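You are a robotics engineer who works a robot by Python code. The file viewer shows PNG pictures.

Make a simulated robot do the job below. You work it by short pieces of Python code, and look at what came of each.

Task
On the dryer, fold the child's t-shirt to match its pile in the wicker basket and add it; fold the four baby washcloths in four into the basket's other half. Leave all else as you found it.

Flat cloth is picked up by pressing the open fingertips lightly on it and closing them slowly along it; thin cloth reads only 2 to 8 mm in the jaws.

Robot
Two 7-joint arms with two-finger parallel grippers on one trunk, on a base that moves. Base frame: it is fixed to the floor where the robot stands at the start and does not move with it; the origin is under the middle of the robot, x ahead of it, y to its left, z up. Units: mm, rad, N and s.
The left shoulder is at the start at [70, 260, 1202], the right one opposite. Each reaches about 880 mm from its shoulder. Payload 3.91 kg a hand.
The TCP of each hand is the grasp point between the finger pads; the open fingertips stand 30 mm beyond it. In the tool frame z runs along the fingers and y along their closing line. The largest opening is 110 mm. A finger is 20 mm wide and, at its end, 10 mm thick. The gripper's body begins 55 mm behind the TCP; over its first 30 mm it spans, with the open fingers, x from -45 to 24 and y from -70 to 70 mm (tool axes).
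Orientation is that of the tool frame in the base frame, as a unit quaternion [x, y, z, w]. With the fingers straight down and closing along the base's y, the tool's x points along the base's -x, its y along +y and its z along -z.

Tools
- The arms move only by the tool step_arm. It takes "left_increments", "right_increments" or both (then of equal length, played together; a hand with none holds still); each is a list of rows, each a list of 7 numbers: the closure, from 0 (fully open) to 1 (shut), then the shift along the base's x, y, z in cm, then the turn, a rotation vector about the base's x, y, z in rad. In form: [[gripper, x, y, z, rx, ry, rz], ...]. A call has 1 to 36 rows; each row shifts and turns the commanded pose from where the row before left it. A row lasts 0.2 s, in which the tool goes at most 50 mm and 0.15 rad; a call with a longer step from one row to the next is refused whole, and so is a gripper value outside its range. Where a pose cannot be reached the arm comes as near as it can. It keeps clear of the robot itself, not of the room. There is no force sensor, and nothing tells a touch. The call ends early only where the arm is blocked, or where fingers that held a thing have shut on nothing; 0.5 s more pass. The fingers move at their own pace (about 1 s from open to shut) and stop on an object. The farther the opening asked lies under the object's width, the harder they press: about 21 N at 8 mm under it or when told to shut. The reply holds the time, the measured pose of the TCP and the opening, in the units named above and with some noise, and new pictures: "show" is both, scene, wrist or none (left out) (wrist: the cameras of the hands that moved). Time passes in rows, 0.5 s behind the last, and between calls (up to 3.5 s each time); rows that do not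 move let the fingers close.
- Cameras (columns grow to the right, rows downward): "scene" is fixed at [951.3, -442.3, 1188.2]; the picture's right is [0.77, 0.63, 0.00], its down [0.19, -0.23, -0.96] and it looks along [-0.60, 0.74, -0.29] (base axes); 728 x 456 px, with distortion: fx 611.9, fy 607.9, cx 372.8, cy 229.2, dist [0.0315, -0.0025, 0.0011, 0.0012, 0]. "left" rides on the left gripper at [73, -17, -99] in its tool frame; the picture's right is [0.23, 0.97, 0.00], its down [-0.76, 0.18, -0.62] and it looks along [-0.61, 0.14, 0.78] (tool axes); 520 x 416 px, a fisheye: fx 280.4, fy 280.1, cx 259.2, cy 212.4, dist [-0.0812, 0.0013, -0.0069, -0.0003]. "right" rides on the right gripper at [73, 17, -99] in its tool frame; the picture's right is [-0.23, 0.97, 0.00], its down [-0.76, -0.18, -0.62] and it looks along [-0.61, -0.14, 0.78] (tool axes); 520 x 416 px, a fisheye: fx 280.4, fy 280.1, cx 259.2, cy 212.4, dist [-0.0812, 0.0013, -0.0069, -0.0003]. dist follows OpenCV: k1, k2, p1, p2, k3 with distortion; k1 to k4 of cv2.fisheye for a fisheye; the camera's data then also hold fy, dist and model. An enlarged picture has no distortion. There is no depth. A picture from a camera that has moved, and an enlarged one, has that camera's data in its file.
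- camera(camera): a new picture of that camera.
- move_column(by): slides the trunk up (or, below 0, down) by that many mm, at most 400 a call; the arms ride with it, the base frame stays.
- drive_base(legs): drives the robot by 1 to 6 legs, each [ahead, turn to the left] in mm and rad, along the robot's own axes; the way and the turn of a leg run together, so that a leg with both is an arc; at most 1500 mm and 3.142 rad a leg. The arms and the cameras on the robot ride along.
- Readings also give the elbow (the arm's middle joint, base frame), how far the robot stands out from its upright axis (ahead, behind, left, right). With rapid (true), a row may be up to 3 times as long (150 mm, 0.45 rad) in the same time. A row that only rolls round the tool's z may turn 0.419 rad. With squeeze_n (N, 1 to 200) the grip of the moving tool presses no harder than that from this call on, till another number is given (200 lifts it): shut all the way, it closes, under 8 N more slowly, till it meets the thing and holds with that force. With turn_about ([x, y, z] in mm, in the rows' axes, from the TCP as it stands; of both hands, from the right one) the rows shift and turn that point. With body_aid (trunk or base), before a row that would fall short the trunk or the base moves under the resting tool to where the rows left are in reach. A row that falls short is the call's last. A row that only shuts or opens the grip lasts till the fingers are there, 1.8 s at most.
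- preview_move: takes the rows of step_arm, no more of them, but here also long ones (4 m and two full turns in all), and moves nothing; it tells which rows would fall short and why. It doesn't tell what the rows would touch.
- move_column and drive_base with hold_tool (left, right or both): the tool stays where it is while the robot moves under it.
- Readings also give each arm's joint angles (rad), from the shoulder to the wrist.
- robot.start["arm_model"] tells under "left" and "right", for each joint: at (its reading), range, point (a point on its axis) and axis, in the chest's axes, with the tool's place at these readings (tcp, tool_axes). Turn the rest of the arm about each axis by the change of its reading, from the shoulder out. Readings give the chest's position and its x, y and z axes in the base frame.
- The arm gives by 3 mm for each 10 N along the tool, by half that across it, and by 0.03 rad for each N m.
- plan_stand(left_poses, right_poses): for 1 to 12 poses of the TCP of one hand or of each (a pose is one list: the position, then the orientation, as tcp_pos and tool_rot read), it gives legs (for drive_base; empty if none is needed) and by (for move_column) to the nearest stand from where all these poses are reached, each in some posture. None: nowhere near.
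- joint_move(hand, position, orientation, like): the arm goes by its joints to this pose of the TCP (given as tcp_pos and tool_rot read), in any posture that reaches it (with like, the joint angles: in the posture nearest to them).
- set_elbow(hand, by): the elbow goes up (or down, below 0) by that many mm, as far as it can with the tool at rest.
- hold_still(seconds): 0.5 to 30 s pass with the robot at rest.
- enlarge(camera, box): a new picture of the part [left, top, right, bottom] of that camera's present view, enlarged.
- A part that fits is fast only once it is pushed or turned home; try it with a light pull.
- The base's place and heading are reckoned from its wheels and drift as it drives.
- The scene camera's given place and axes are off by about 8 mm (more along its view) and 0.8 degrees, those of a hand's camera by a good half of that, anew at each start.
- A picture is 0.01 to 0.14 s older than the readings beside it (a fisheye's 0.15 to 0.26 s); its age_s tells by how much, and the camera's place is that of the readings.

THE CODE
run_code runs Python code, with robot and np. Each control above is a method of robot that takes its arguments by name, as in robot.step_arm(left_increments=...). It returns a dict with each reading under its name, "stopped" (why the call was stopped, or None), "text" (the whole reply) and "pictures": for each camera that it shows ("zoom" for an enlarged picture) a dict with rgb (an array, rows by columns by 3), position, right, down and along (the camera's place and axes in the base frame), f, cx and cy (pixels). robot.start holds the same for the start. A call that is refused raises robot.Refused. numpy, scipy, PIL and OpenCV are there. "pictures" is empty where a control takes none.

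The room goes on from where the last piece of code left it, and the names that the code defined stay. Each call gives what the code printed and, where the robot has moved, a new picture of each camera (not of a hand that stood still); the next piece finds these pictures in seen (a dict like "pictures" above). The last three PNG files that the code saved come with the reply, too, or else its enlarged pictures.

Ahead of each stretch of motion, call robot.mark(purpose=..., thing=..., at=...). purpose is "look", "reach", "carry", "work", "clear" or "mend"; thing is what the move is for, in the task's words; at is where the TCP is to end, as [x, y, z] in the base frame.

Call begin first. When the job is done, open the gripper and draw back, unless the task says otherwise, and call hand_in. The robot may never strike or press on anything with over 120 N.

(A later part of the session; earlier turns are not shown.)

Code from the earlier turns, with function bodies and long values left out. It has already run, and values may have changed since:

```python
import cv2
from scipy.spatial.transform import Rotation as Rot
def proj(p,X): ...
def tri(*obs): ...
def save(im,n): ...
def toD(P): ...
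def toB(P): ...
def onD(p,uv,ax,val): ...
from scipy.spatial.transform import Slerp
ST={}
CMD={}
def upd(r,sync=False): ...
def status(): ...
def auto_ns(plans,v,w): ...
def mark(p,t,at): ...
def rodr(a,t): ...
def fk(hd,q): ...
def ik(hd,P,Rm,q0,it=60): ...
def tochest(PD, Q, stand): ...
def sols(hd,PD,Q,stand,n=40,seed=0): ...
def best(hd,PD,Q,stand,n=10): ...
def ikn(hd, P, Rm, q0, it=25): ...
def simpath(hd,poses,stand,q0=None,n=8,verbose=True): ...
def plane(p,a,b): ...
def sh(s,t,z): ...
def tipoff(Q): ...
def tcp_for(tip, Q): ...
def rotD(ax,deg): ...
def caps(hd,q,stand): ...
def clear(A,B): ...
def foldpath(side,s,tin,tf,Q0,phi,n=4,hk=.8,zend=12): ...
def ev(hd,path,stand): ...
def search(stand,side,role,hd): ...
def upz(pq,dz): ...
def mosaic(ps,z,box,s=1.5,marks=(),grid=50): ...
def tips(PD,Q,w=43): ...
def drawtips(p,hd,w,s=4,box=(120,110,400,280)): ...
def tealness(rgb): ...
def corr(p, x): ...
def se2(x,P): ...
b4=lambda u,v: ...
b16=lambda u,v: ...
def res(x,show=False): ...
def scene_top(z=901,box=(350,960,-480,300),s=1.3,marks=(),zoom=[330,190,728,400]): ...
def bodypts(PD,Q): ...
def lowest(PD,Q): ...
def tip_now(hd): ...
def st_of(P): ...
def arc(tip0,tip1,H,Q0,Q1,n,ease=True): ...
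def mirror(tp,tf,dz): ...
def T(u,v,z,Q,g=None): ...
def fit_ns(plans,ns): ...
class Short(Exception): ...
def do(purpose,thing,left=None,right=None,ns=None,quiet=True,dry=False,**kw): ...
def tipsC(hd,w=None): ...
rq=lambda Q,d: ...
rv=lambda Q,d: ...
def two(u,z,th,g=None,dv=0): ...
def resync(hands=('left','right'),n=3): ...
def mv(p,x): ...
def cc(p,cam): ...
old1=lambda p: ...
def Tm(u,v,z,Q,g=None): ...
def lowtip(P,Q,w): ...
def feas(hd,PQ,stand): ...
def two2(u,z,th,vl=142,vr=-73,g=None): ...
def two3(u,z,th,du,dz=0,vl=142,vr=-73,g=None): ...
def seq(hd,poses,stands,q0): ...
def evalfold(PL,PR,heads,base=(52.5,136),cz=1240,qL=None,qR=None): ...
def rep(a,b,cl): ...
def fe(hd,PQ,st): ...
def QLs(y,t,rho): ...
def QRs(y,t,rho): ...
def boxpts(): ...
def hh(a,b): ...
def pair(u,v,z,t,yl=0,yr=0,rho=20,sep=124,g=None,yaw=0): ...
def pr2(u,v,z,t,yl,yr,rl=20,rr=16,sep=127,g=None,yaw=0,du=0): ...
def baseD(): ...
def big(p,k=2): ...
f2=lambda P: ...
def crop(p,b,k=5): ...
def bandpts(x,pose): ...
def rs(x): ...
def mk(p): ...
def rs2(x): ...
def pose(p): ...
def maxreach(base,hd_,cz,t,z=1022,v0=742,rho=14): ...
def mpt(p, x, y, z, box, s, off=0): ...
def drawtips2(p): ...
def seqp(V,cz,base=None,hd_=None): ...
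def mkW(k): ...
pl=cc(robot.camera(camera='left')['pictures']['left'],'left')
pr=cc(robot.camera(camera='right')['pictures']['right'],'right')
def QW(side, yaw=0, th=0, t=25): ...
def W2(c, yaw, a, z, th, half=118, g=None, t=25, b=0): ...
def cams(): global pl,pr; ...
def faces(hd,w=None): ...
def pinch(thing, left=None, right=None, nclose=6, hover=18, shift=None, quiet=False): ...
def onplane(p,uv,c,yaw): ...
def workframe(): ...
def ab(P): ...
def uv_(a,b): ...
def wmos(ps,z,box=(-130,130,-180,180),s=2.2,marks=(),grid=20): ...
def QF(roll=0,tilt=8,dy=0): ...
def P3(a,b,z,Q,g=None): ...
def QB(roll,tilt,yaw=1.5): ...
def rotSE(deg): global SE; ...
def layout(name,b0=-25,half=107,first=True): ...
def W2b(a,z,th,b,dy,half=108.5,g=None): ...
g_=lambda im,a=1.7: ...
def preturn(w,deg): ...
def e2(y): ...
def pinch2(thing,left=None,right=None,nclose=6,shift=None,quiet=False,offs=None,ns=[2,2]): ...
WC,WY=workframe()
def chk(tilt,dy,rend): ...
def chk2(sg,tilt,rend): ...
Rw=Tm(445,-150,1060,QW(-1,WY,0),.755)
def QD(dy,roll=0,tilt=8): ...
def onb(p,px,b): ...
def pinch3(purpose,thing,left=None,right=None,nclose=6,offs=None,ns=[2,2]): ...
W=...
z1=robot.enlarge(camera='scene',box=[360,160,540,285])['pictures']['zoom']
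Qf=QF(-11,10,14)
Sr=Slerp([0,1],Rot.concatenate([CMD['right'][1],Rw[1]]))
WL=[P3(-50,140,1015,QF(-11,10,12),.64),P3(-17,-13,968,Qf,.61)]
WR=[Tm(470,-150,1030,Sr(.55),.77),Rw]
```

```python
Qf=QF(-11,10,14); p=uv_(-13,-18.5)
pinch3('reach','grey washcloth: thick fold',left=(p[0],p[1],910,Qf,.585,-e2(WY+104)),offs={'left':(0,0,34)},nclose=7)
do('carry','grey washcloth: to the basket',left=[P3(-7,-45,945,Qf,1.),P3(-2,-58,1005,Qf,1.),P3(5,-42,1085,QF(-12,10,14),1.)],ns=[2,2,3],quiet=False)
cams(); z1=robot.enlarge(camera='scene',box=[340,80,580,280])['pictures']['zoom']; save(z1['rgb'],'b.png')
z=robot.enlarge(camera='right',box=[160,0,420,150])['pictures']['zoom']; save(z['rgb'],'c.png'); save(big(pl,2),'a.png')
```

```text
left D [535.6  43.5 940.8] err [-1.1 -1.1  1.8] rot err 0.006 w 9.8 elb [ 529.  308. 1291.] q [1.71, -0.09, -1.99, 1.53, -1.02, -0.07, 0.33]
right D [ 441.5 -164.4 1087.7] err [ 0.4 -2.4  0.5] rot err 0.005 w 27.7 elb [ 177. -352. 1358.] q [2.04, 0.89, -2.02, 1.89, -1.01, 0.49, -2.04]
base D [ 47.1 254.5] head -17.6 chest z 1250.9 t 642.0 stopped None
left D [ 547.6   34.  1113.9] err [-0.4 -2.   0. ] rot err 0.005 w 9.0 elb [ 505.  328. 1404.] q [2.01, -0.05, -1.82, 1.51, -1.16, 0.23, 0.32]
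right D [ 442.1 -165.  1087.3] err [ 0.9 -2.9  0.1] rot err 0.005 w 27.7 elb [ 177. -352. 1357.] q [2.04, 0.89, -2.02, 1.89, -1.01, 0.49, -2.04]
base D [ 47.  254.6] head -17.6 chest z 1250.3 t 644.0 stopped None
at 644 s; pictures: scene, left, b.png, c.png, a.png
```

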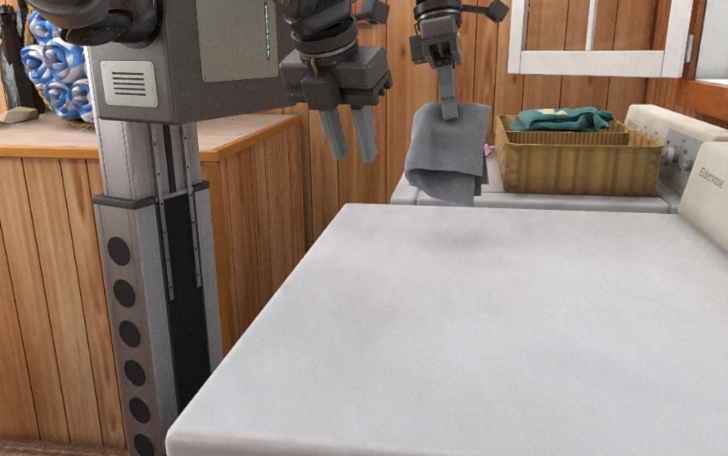

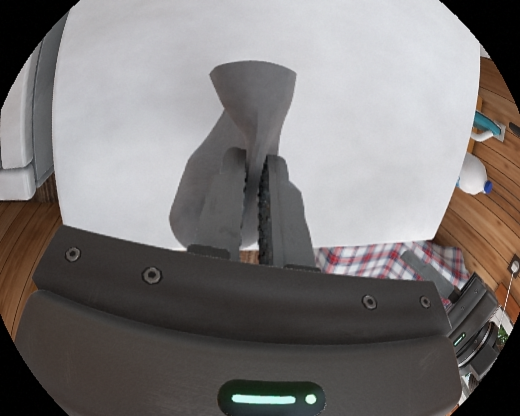

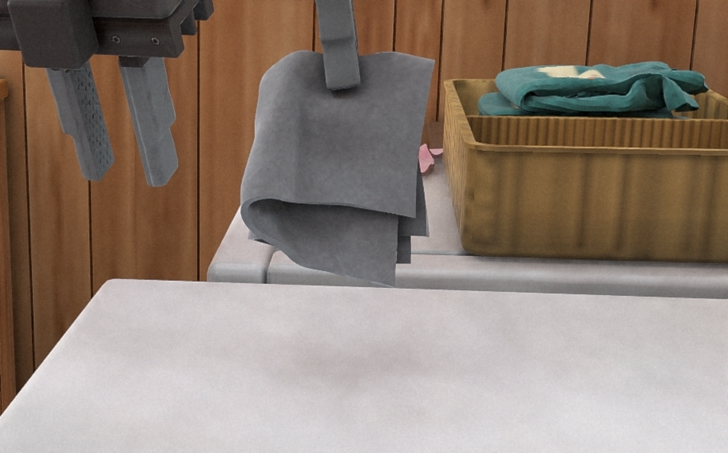

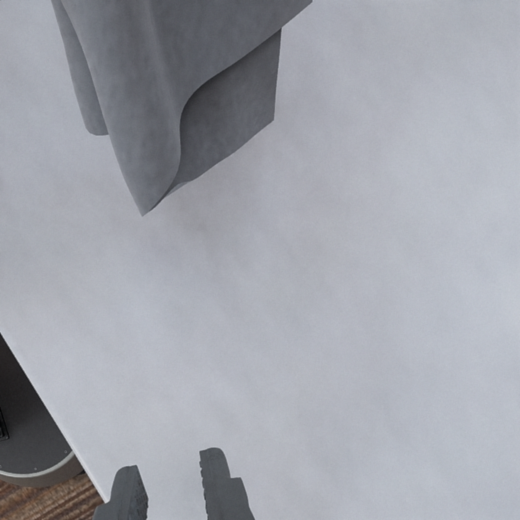

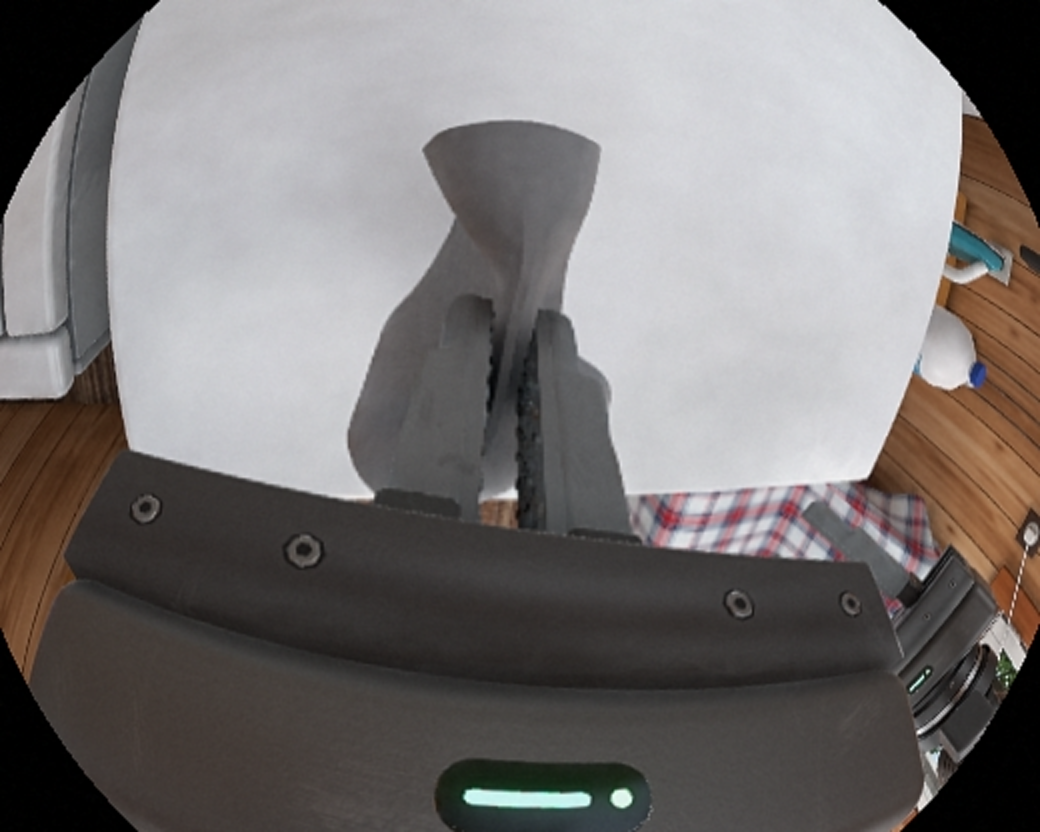

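```python
W=[Tm(610,170,1150,QB(-13,10,-2),1.),Tm(705,350,1158,QB(-14,10,0),1.),Tm(734,405,1125,QB(-15,10,0),1.),Tm(734,410,1045,QB(-16,10,0),1.)]
do('carry',"grey washcloth: into the basket's empty half",left=W,ns=[4,5,3,3],quiet=False)
cams(); save(g_(big(pl,2),1.3),'a.png'); z1=robot.enlarge(camera='scene',box=[470,40,700,220])['pictures']['zoom']; save(z1['rgb'],'b.png')
```

```text
left D [ 727.4  417.6 1072.7] err [-1.4 -0.5 -0.7] rot err 0.004 w 9.0 elb [ 513.  659. 1349.] q [2.0, 0.86, -2.04, 1.63, -1.08, 0.24, -0.43]
right D [ 442.1 -164.2 1087.6] err [ 1.  -2.1  0.4] rot err 0.005 w 27.7 elb [ 177. -352. 1358.] q [2.04, 0.89, -2.02, 1.89, -1.01, 0.48, -2.04]
base D [ 47.1 254.5] head -17.6 chest z 1251.7 t 648.1 stopped None
at 648 s; pictures: scene, left, a.png, b.png
```

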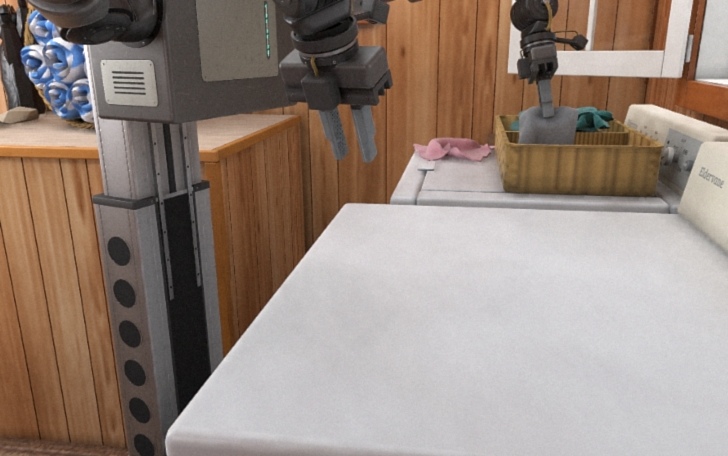

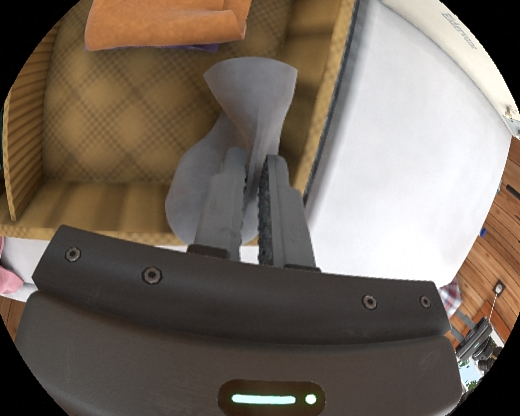

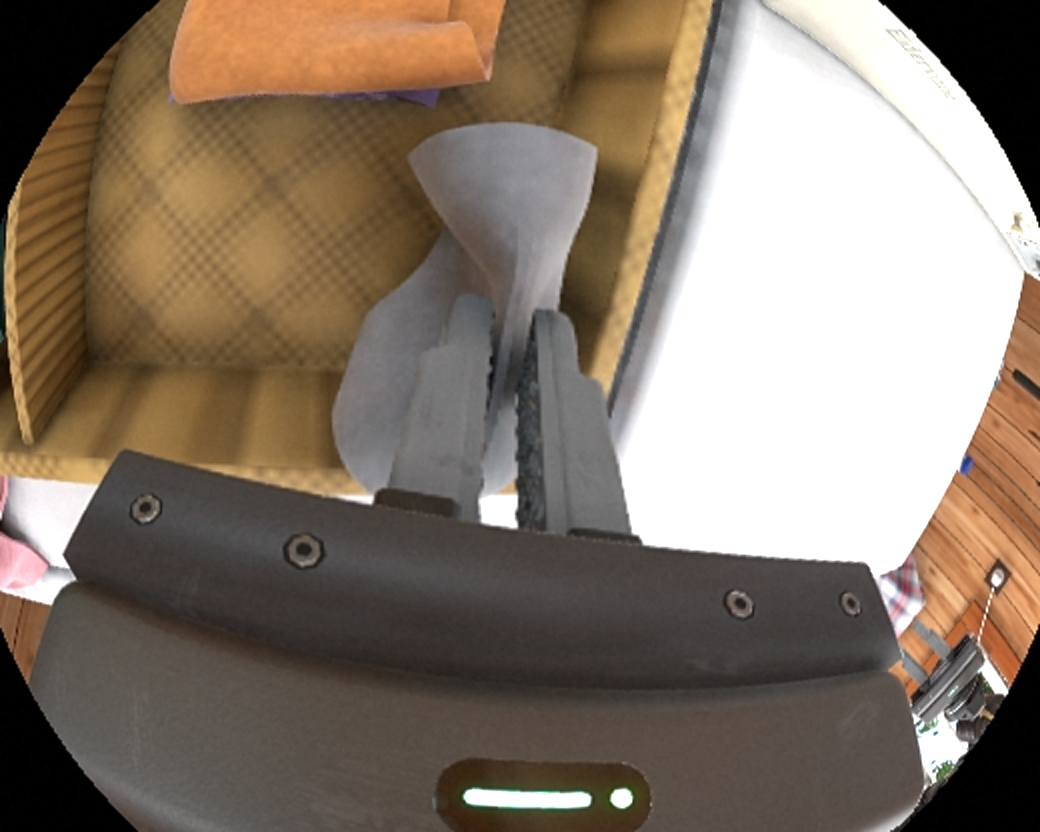

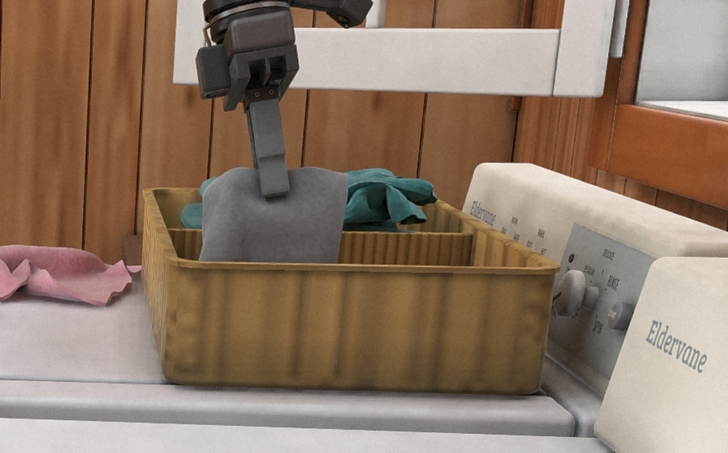

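```python
W=[Tm(734,413,1016,QB(-18,10,0)),Tm(734,443,993,QB(-19,10,0)),Tm(734,478,972,QB(-15,10,0)),Tm(734,502,951,QB(-8,10,0))]
print([round(lowest(*w[:2])) for w in W])
do('carry',"grey washcloth: lay it on the basket's floor",left=W,ns=[2,2,2,2],quiet=False)
cams(); save(g_(big(pl,2),1.4),'a.png')
save(g_(mosaic([pl],925,(640,860,340,620),2.4,marks=faces('left',10)),1.4),'c.png')
```

```text
[1067, 1042, 1027, 1016]
left D [727.8 504.8 979.4] err [-1.  -1.3 -0.9] rot err 0.004 w 8.6 elb [ 508.  685. 1310.] q [1.89, 0.94, -2.16, 1.58, -1.02, 0.12, -0.59]
right D [ 442.1 -164.3 1087.6] err [ 0.9 -2.2  0.4] rot err 0.005 w 27.7 elb [ 177. -352. 1358.] q [2.04, 0.89, -2.02, 1.89, -1.01, 0.49, -2.04]
base D [ 47.1 254.5] head -17.6 chest z 1251.0 t 651.3 stopped None
at 651 s; pictures: scene, left, a.png, c.png
```

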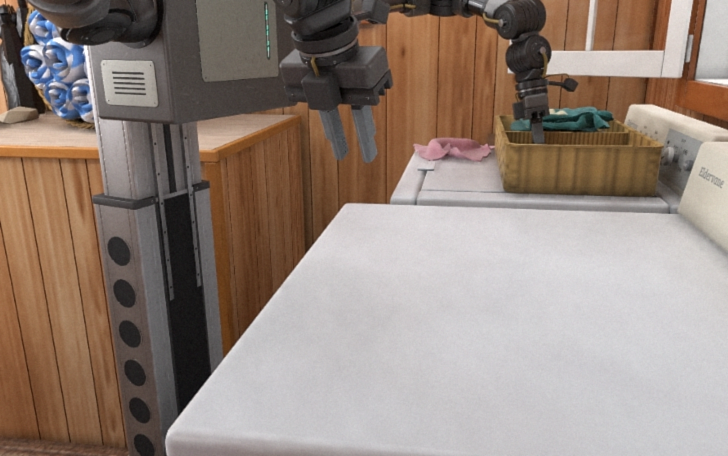

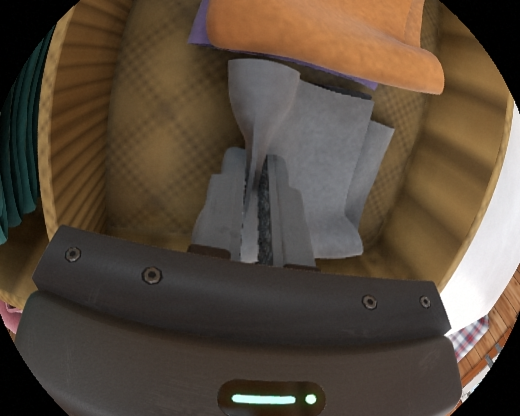

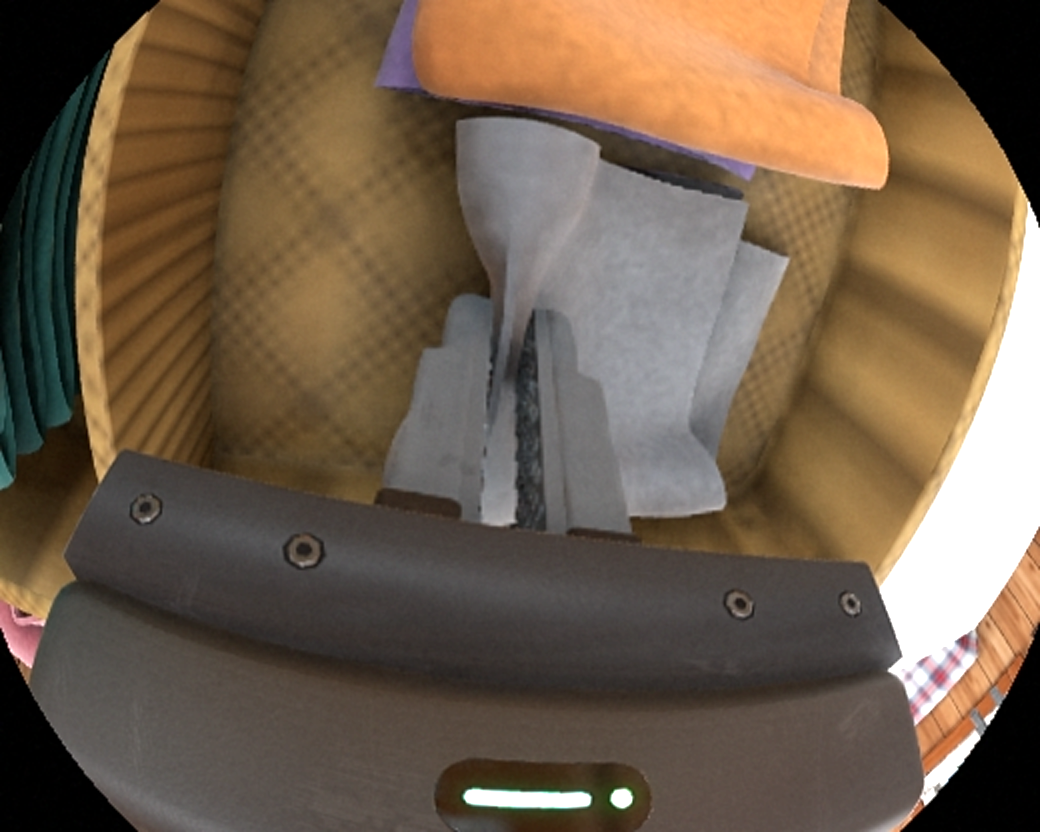

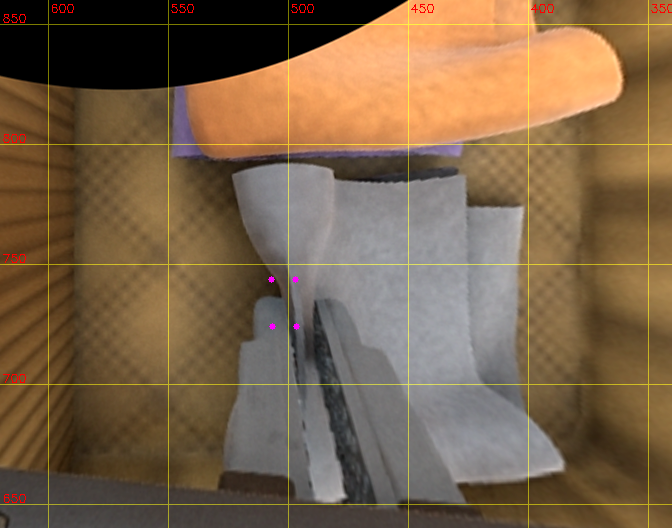

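```python
do('carry',"grey washcloth: lay it on the basket's floor",left=[Tm(734,514,934,QB(-2,10,0),1.)],ns=[2])
W=[Tm(734,524,935,QB(-1,10,0),.68),Tm(735,530,975,QB(-1,10,0),.66),Tm(750,490,1070,QB(0,12,-6),.7)]
do('clear',"grey washcloth",left=W,ns=[3,2,3],quiet=False)
cams(); save(g_(big(pl,2),1.3),'a.png'); save(g_(mosaic([pl],935,(640,950,340,620),2.2),1.3),'c.png')
for h in (40,45,50):
    V=[(Tm(415,880,1070,QW(1,25,-5),.755),Tm(470,700,1070,QW(-1,25,-5),.755)),(Tm(415,882,904,QW(1,5,-5),.755),Tm(470,700,904,QW(-1,5,-5),.755)),(Tm(415,882,904,QW(1,25,-5),.755),Tm(470,700,904,QW(-1,25,-5),.755))]
    print(h); a_,b_=seqp(V,1251,hd_=h)
print(a_[1])
```

```text
left D [ 742.4  489.6 1098.3] err [-1.4 -1.  -1. ] rot err 0.006 w 32.0 elb [ 508.  651. 1375.] q [2.09, 0.83, -2.12, 1.53, -1.29, 0.2, -0.69]
right D [ 442.  -164.5 1087.6] err [ 0.8 -2.4  0.4] rot err 0.005 w 27.7 elb [ 177. -352. 1358.] q [2.04, 0.89, -2.02, 1.89, -1.01, 0.49, -2.04]
base D [ 47.1 254.5] head -17.6 chest z 1251.0 t 654.5 stopped None
40
L err [0 8 0] mar [0.2 0.  0. ] | R err [0 0 0] mar [0.5 0.4 0.4] | clr [114 113 116]
  hh [128, 127, 130] low [1122, 956, 956]
45
L err [ 0 53  0] mar [0.1 0.  0. ] | R err [0 0 0] mar [0.5 0.5 0.5] | clr [114 103 116]
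  hh [128, 127, 130] low [1122, 956, 956]
50
L err [ 0 77  8] mar [0. 0. 0.] | R err [0 0 0] mar [0.5 0.5 0.6] | clr [114  96 112]
  hh [128, 127, 130] low [1122, 956, 956]
(array([ 1.5,  0. , -2.6,  0.4, -0.2,  1.3, -2.5]), np.float64(0.2551871697675701), np.float64(0.2551871697675701), np.float64(0.0), array([ 177.1,  711.8, 1165.8]))
at 654 s; pictures: scene, left, a.png, c.png
```

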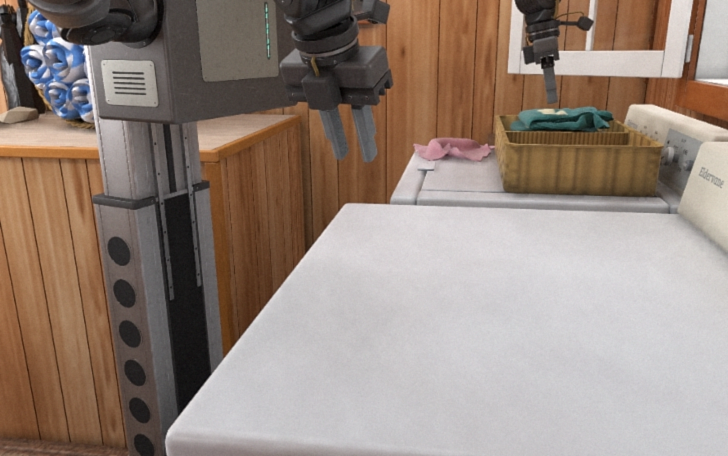

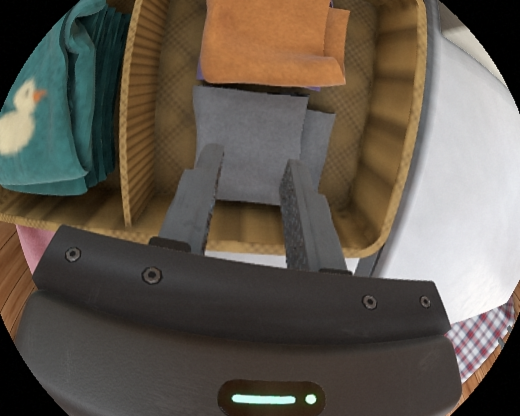

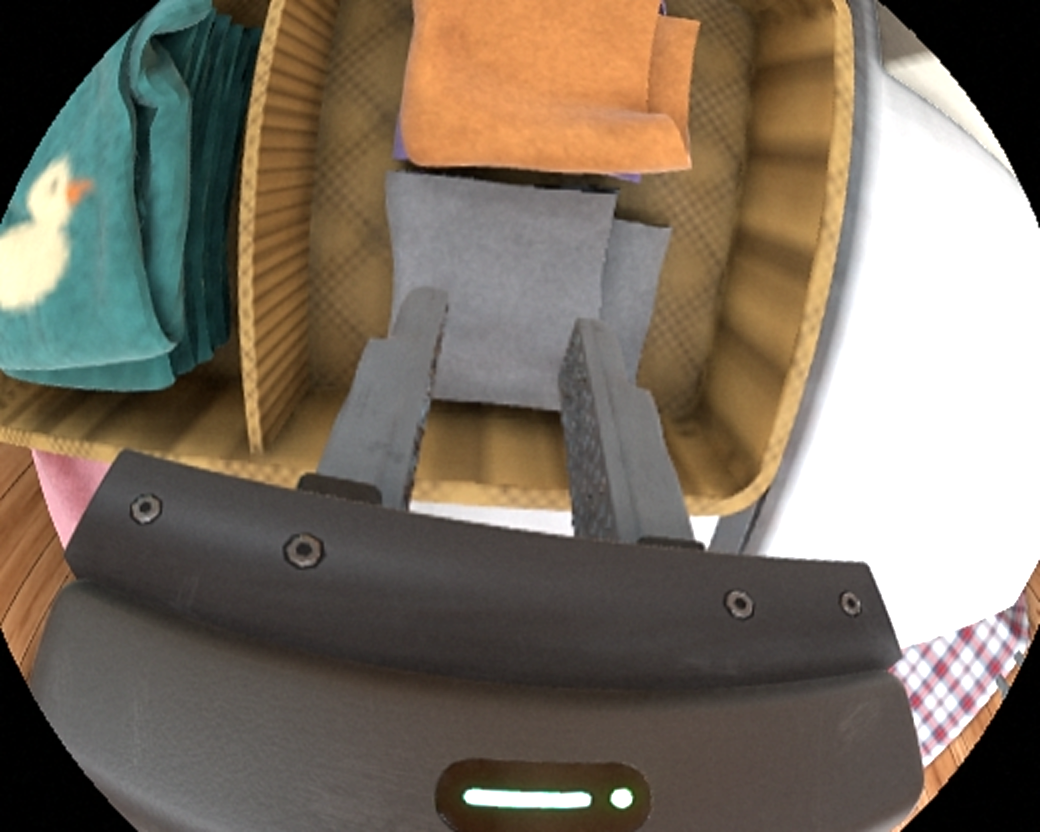

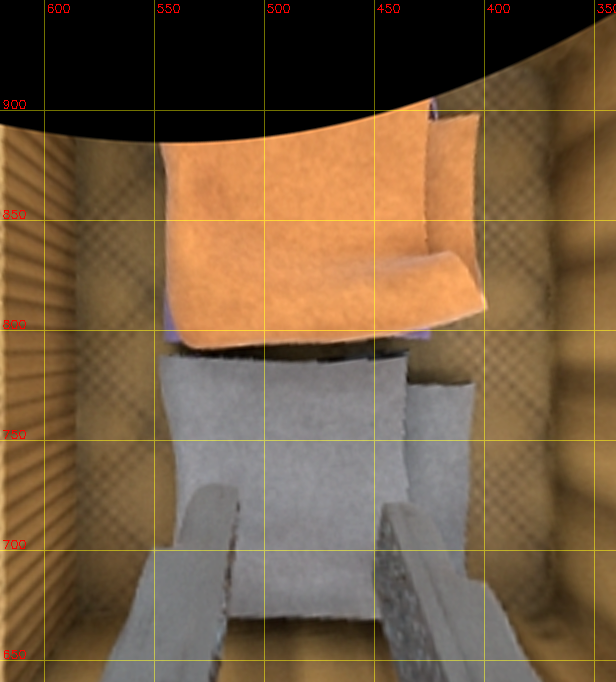

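```python
zz=robot.enlarge(camera='scene',box=[405,125,505,170])['pictures']['zoom']; save(zz['rgb'],'a.png')
z=robot.enlarge(camera='left',box=[0,190,120,330])['pictures']['zoom']; save(z['rgb'],'b.png')
q0L=[1.75,0.45,-2.0,1.4,-0.8,0.4,-1.9]; q0R=[1.75,0.45,-2.0,1.4,-0.8,0.4,-1.9]
u0,v0,_=baseD()
for h in (30,36,42):
  for t,th,yaw in [(25,-5,10),(18,-8,10),(12,-8,10),(12,-8,0),(18,-8,20)]:
    o=seq('left',[Tm(410,890,1000,QW(1,25,-5,t)),Tm(405,895,904,QW(1,yaw,th,t))],[(u0,v0,h,1251)]*2,q0L)[1]
    o2=seq('right',[Tm(470,700,1000,QW(-1,25,-5,25)),Tm(470,700,904,QW(-1,yaw,-5,25))],[(u0,v0,h,1251)]*2,q0R)[1]
    print(h,t,th,yaw,'L err %.0f mar %.2f'%(o[2]*300,o[3]),o[0].round(2),o[4].round(),'R err %.0f mar %.2f'%(o2[2]*300,o2[3]))
```

```text
30 25 -5 10 L err 0 mar 0.13 [ 1.7  0.6 -2.4  0.9 -0.7  0.9 -2.9] [ 171.  841. 1268.] R err 0 mar 0.16
30 18 -8 10 L err 0 mar 0.15 [ 1.7  0.6 -2.3  1.1 -0.8  0.7 -2.9] [ 148.  852. 1281.] R err 0 mar 0.16
30 12 -8 10 L err 0 mar 0.17 [ 1.8  0.7 -2.3  1.2 -0.8  0.5 -2.8] [ 145.  853. 1287.] R err 0 mar 0.16
30 12 -8 0 L err 0 mar 0.03 [ 1.8  0.6 -2.4  1.1 -0.8  0.6 -3. ] [ 160.  845. 1293.] R err 0 mar 0.15
30 18 -8 20 L err 0 mar 0.29 [ 1.7  0.7 -2.2  1.2 -0.8  0.6 -2.7] [ 129.  862. 1276.] R err 0 mar 0.17
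36 25 -5 10 L err 0 mar 0.06 [ 1.6  0.4 -2.5  0.7 -0.6  1.1 -2.8] [ 175.  812. 1251.] R err 0 mar 0.32
36 18 -8 10 L err 0 mar 0.16 [ 1.7  0.4 -2.4  0.9 -0.7  0.8 -2.8] [ 153.  826. 1273.] R err 0 mar 0.32
36 12 -8 10 L err 0 mar 0.17 [ 1.7  0.5 -2.3  1.  -0.8  0.6 -2.8] [ 150.  828. 1282.] R err 0 mar 0.32
36 12 -8 0 L err 0 mar 0.06 [ 1.7  0.4 -2.5  1.  -0.7  0.7 -3. ] [ 164.  818. 1286.] R err 0 mar 0.29
36 18 -8 20 L err 0 mar 0.28 [ 1.7  0.5 -2.2  1.  -0.8  0.7 -2.7] [ 134.  838. 1270.] R err 0 mar 0.32
42 25 -5 10 L err 9 mar 0.00 [ 1.6  0.2 -2.6  0.5 -0.6  1.3 -2.8] [ 190.  761. 1198.] R err 0 mar 0.46
42 18 -8 10 L err 0 mar 0.10 [ 1.6  0.2 -2.5  0.7 -0.7  0.9 -2.8] [ 160.  793. 1255.] R err 0 mar 0.46
42 12 -8 10 L err 0 mar 0.17 [ 1.7  0.2 -2.4  0.8 -0.8  0.8 -2.8] [ 156.  795. 1269.] R err 0 mar 0.46
42 12 -8 0 L err 0 mar 0.03 [ 1.7  0.2 -2.5  0.8 -0.6  0.9 -2.9] [ 167.  786. 1268.] R err 0 mar 0.43
42 18 -8 20 L err 0 mar 0.26 [ 1.6  0.3 -2.3  0.8 -0.8  0.8 -2.7] [ 143.  805. 1258.] R err 0 mar 0.47
at 654 s; pictures: a.png, b.png
```

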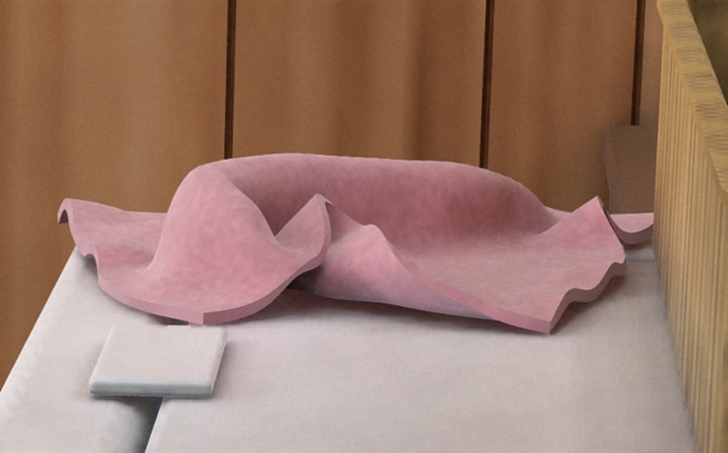

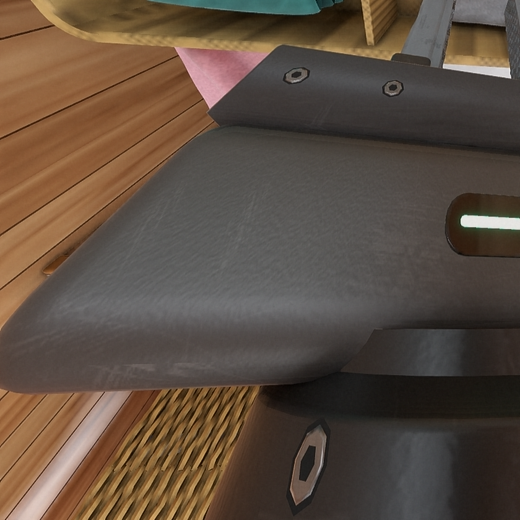

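```python
z=robot.enlarge(camera='left',box=[0,0,200,300])['pictures']['zoom']; save(g_(z['rgb'],1.3),'a.png'); pzl=cc(z,'left')
ps=cc(robot.camera(camera='scene')['pictures']['scene'],'scene')
for nm,px in [('sash low-left',(508,72)),('washer far-left front',(417,147))]:
    print(nm,[onD(ps,[px],1,v_)[0].round() for v_ in (900,1000,1100,1200)])
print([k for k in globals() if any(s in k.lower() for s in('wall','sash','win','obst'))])
z2=robot.enlarge(camera='scene',box=[280,0,728,228])['pictures']['zoom']; save(z2['rgb'],'b.png')
```

```text
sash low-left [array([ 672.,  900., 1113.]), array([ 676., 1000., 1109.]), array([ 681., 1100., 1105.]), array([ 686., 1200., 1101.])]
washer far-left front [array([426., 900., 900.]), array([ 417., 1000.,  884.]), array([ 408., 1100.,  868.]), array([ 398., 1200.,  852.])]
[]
at 654 s; pictures: a.png, b.png
```

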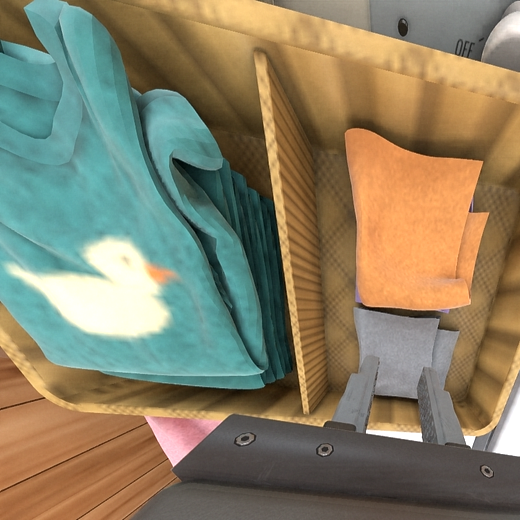

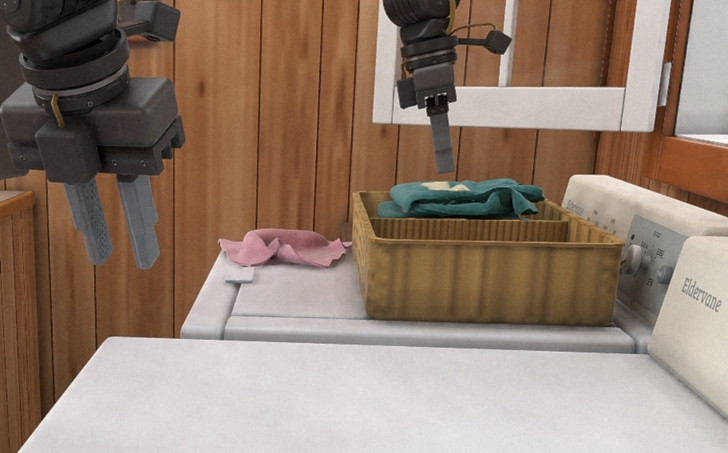

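```python
dturn=34-baseD()[2]
tg=W2((440,665),26,0,1050,-5,100,.755,t=22)
L,R_=preturn(tg[0],dturn),preturn(tg[1],dturn); print(L[0].round(),R_[0].round())
Sl=Slerp([0,1],Rot.concatenate([CMD['left'][1],L[1]])); Sr=Slerp([0,1],Rot.concatenate([CMD['right'][1],R_[1]]))
P0=toD(CMD['right'][0]); Pl0=toD(CMD['left'][0])
WL=[(Pl0+(L[0]-Pl0)*.5+[0,0,12],Sl(.5),.755),L]; WR=[(P0+(R_[0]-P0)*.5,Sr(.5),.755),R_]
seqp(list(zip(WL,WR)),1251)
do('reach','pink washcloth',left=WL,right=WR)
robot.mark(purpose='reach',thing='pink washcloth',at=[float(x) for x in toB(tg[0][0])])
r=robot.drive_base(legs=[[0,float(np.radians(dturn))]]); print(r['stopped']); upd(r,True); resync(); status(); rotSE(1.55)
cams(); save(np.hstack([big(pl,1.6),big(pr,1.6)]),'a.png')
save(mosaic([pl,pr],906,(360,700,620,960),2.,marks=faces('left')+faces('right'),grid=20),'b.png')
```

```text
[ 659.  303. 1078.] [ 563.  103. 1078.]
L err [0 0] mar [0.3 0.4] | R err [0 0] mar [0.5 0.5] | clr [371 110]
  hh [363, 126] low [1112, 1106]
None
left resync shift [1.1 0.3 0.6] 0.003
right resync shift [-1.2  1.6 -0.6] 0.002
left D [ 379.6  767.1 1076.8] err [-1.1 -0.3 -0.6] rot err 0.003 w 25.7 elb [  72.  847. 1373.] q [2.02, 0.67, -2.11, 1.7, -0.9, 0.48, -2.16]
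right D [ 482.7  570.  1077.5] err [ 1.2 -1.6  0.6] rot err 0.002 w 27.7 elb [ 572.  247. 1370.] q [1.92, 0.2, -1.86, 1.71, -0.92, 0.18, -1.43]
base D [ 46.8 250.9] head 34.8 chest z 1250.7 t 660.6 stopped None
at 661 s; pictures: scene, right, left, a.png, b.png
```

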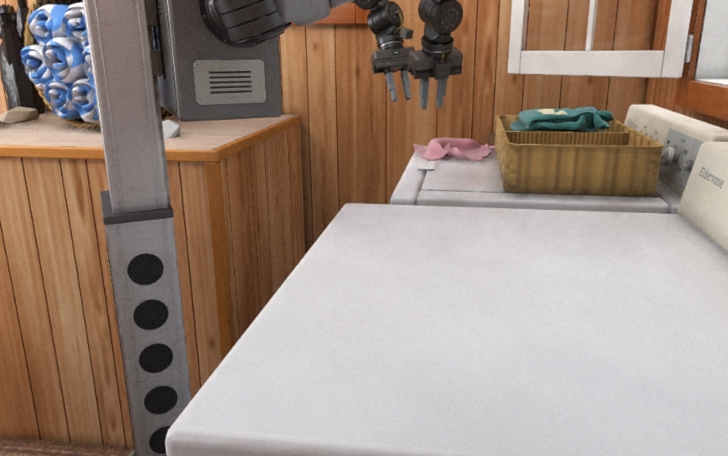

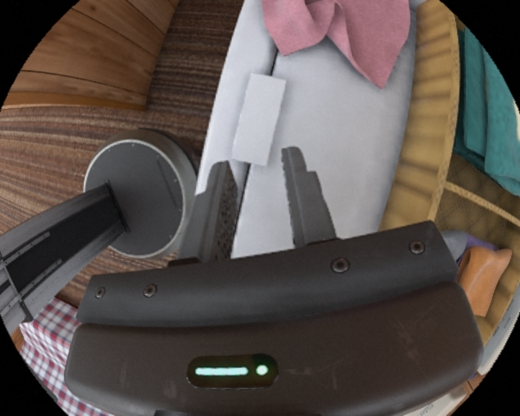

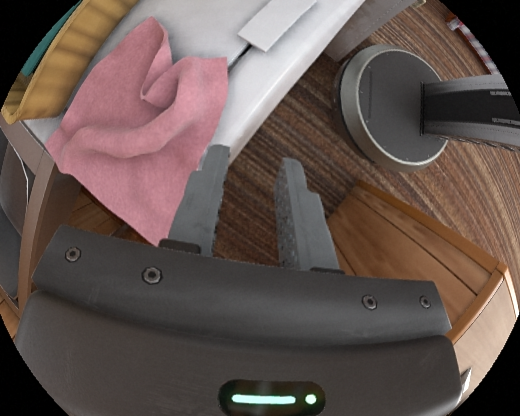

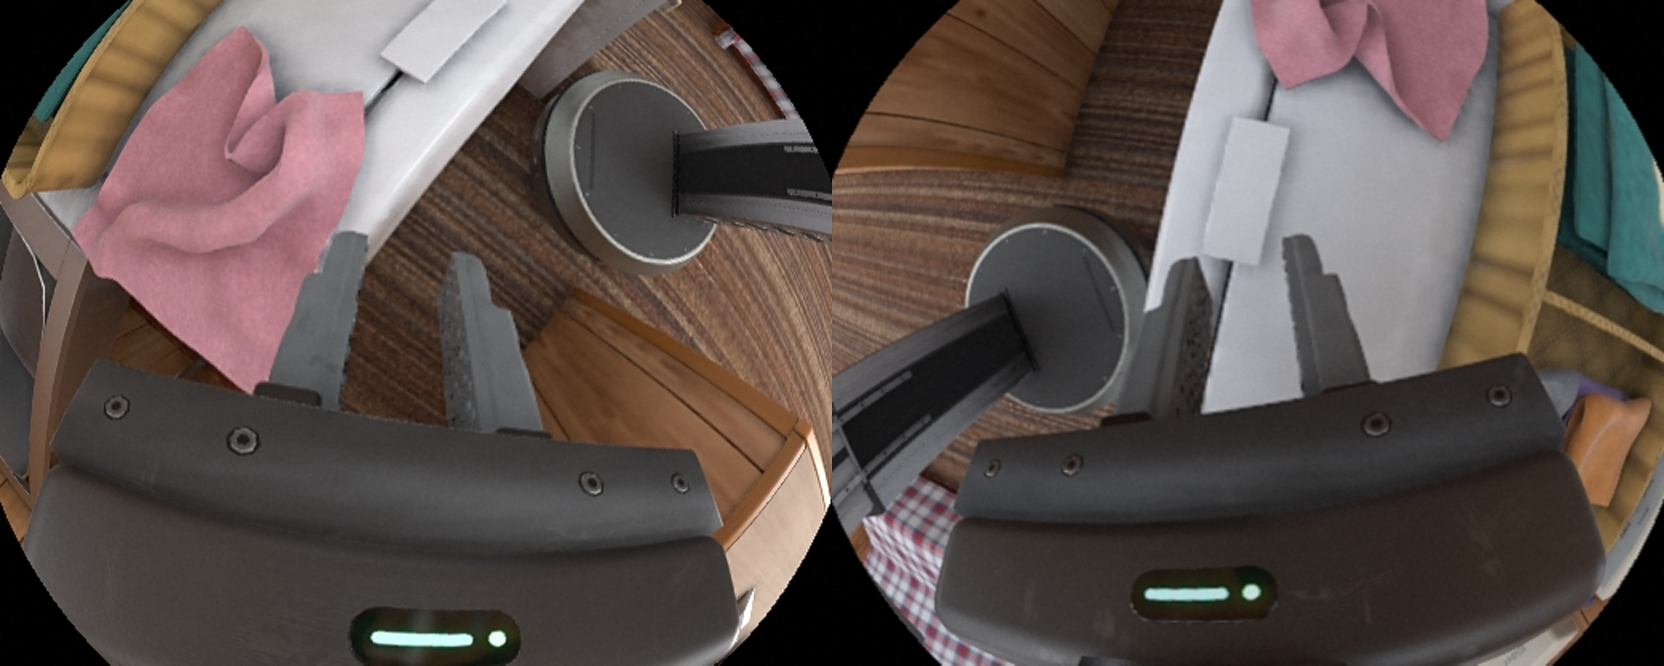

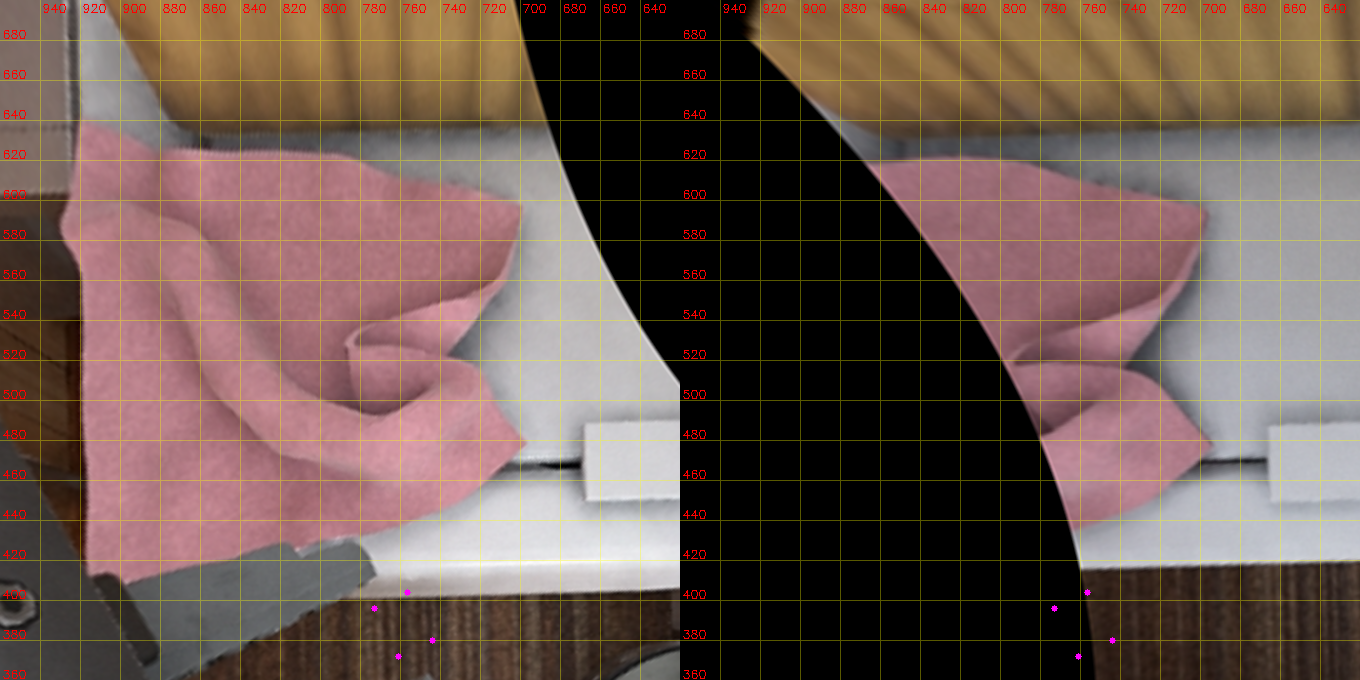

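```python
ps=cc(robot.camera(camera='scene')['pictures']['scene'],'scene')
A=onD(ps,[(218,152)],1,625)[0]; print('counter near corner',A.round(),'far corner',onD(ps,[(300,115)],2,A[2])[0].round())
X,e=tri((ps,(218,152)),(pl,(503,262))); print('tri corner',toD(X).round(),e)
z=robot.enlarge(camera='left',box=[0,120,200,330])['pictures']['zoom']; save(g_(z['rgb'],1.3),'a.png')
z=robot.enlarge(camera='right',box=[60,0,330,130])['pictures']['zoom']; save(g_(z['rgb'],1.3),'b.png')
u0,v0,h0=baseD()
for t,th,yaw in [(22,-5,12),(15,-5,12),(15,-5,20)]:
    o=seq('left',[Tm(420,900,1000,QW(1,yaw,th,t)),Tm(420,903,904,QW(1,yaw,th,t))],[(u0,v0,h0,1251)]*2,ST['left_joint angles'])
    for x in o:
        C=caps('left',x[0],(u0,v0,h0,1251)); print(t,yaw,'err %.0f mar %.2f'%(x[2]*300,x[3]),'max v',(C[:,1]+C[:,3]).max().round(),C[np.argmax(C[:,1]+C[:,3])].round())
```

```text
counter near corner [-79. 625. 919.] far corner [-140. 1528.  919.]
tri corner [-63. 597. 919.] [5.6, 5.6]
22 12 err 0 mar 0.05 max v 1022.0 [ 385.  977. 1203.   45.]
22 12 err 0 mar 0.05 max v 1025.0 [ 385.  980. 1107.   45.]
15 12 err 0 mar 0.13 max v 997.0 [ 390.  952. 1212.   45.]
15 12 err 0 mar 0.13 max v 1000.0 [ 390.  955. 1116.   45.]
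15 20 err 0 mar 0.24 max v 992.0 [ 383.  947. 1212.   45.]
15 20 err 0 mar 0.25 max v 995.0 [ 383.  950. 1116.   45.]
at 661 s; pictures: a.png, b.png
```

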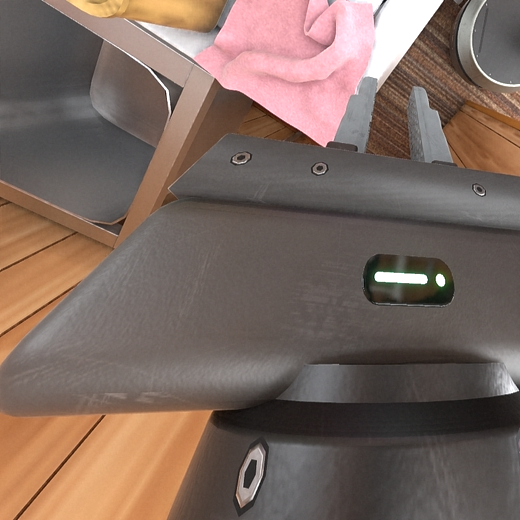

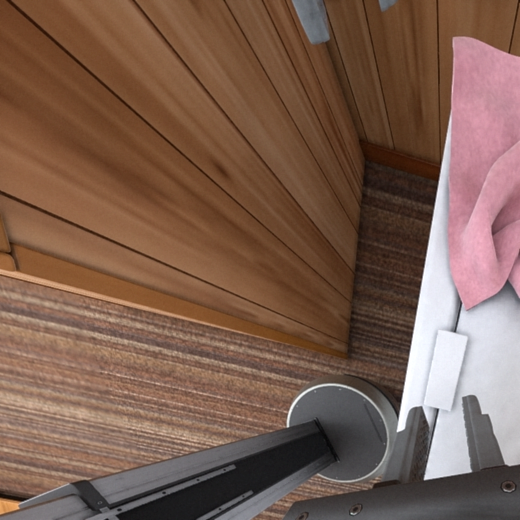

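```python
pl0,pr0=pl,pr
QL=QW(1,14,-5,20); QR=QW(-1,34,-5,25)
WL=[Tm(408,850,1020,Slerp([0,1],Rot.concatenate([CMD['left'][1],QL]))(.6),.755),Tm(418,901,957,QL,.755)]
WR=[Tm(478,662,1020,Slerp([0,1],Rot.concatenate([CMD['right'][1],QR]))(.6),.755),Tm(480,708,957,QR,.755)]
seqp(list(zip(WL,WR)),1251)
do('reach','pink washcloth',left=WL,right=WR,ns=[3,3],quiet=False)
cams(); save(np.hstack([big(pl,1.6),big(pr,1.6)]),'a.png')
save(np.hstack([mosaic([pl],905,(370,500,840,970),5,marks=faces('left'),grid=20),mosaic([pr],905,(420,550,650,780),5,marks=faces('right'),grid=20)]),'b.png')
zz=robot.enlarge(camera='scene',box=[395,115,485,175])['pictures']['zoom']; pz=cc(zz,'scene'); im=zz['rgb'].copy()
for hd in('left','right'):
    for f in faces(hd):
        x,y=proj(pz,toB(f))[0]; cv2.circle(im,(int(x),int(y)),2,(0,255,0),-1)
save(im,'c.png')
```

```text
L err [0 0] mar [0.3 0.1] | R err [0 0] mar [0.4 0.3] | clr [115 120]
  hh [124, 125] low [1073, 1009]
left D [412.  911.6 984.2] err [-1.1  1.3 -0.9] rot err 0.002 w 25.7 elb [ 171.  816. 1300.] q [1.78, 0.41, -2.46, 0.86, -0.77, 0.96, -2.78]
right D [486.3 695.9 984.9] err [ 1.2 -0.3  0.8] rot err 0.005 w 27.7 elb [ 511.  356. 1285.] q [1.7, -0.14, -2.0, 1.06, -0.77, 0.35, -1.76]
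base D [ 46.8 250.9] head 34.8 chest z 1250.7 t 663.0 stopped None
at 663 s; pictures: scene, right, left, a.png, b.png, c.png
```

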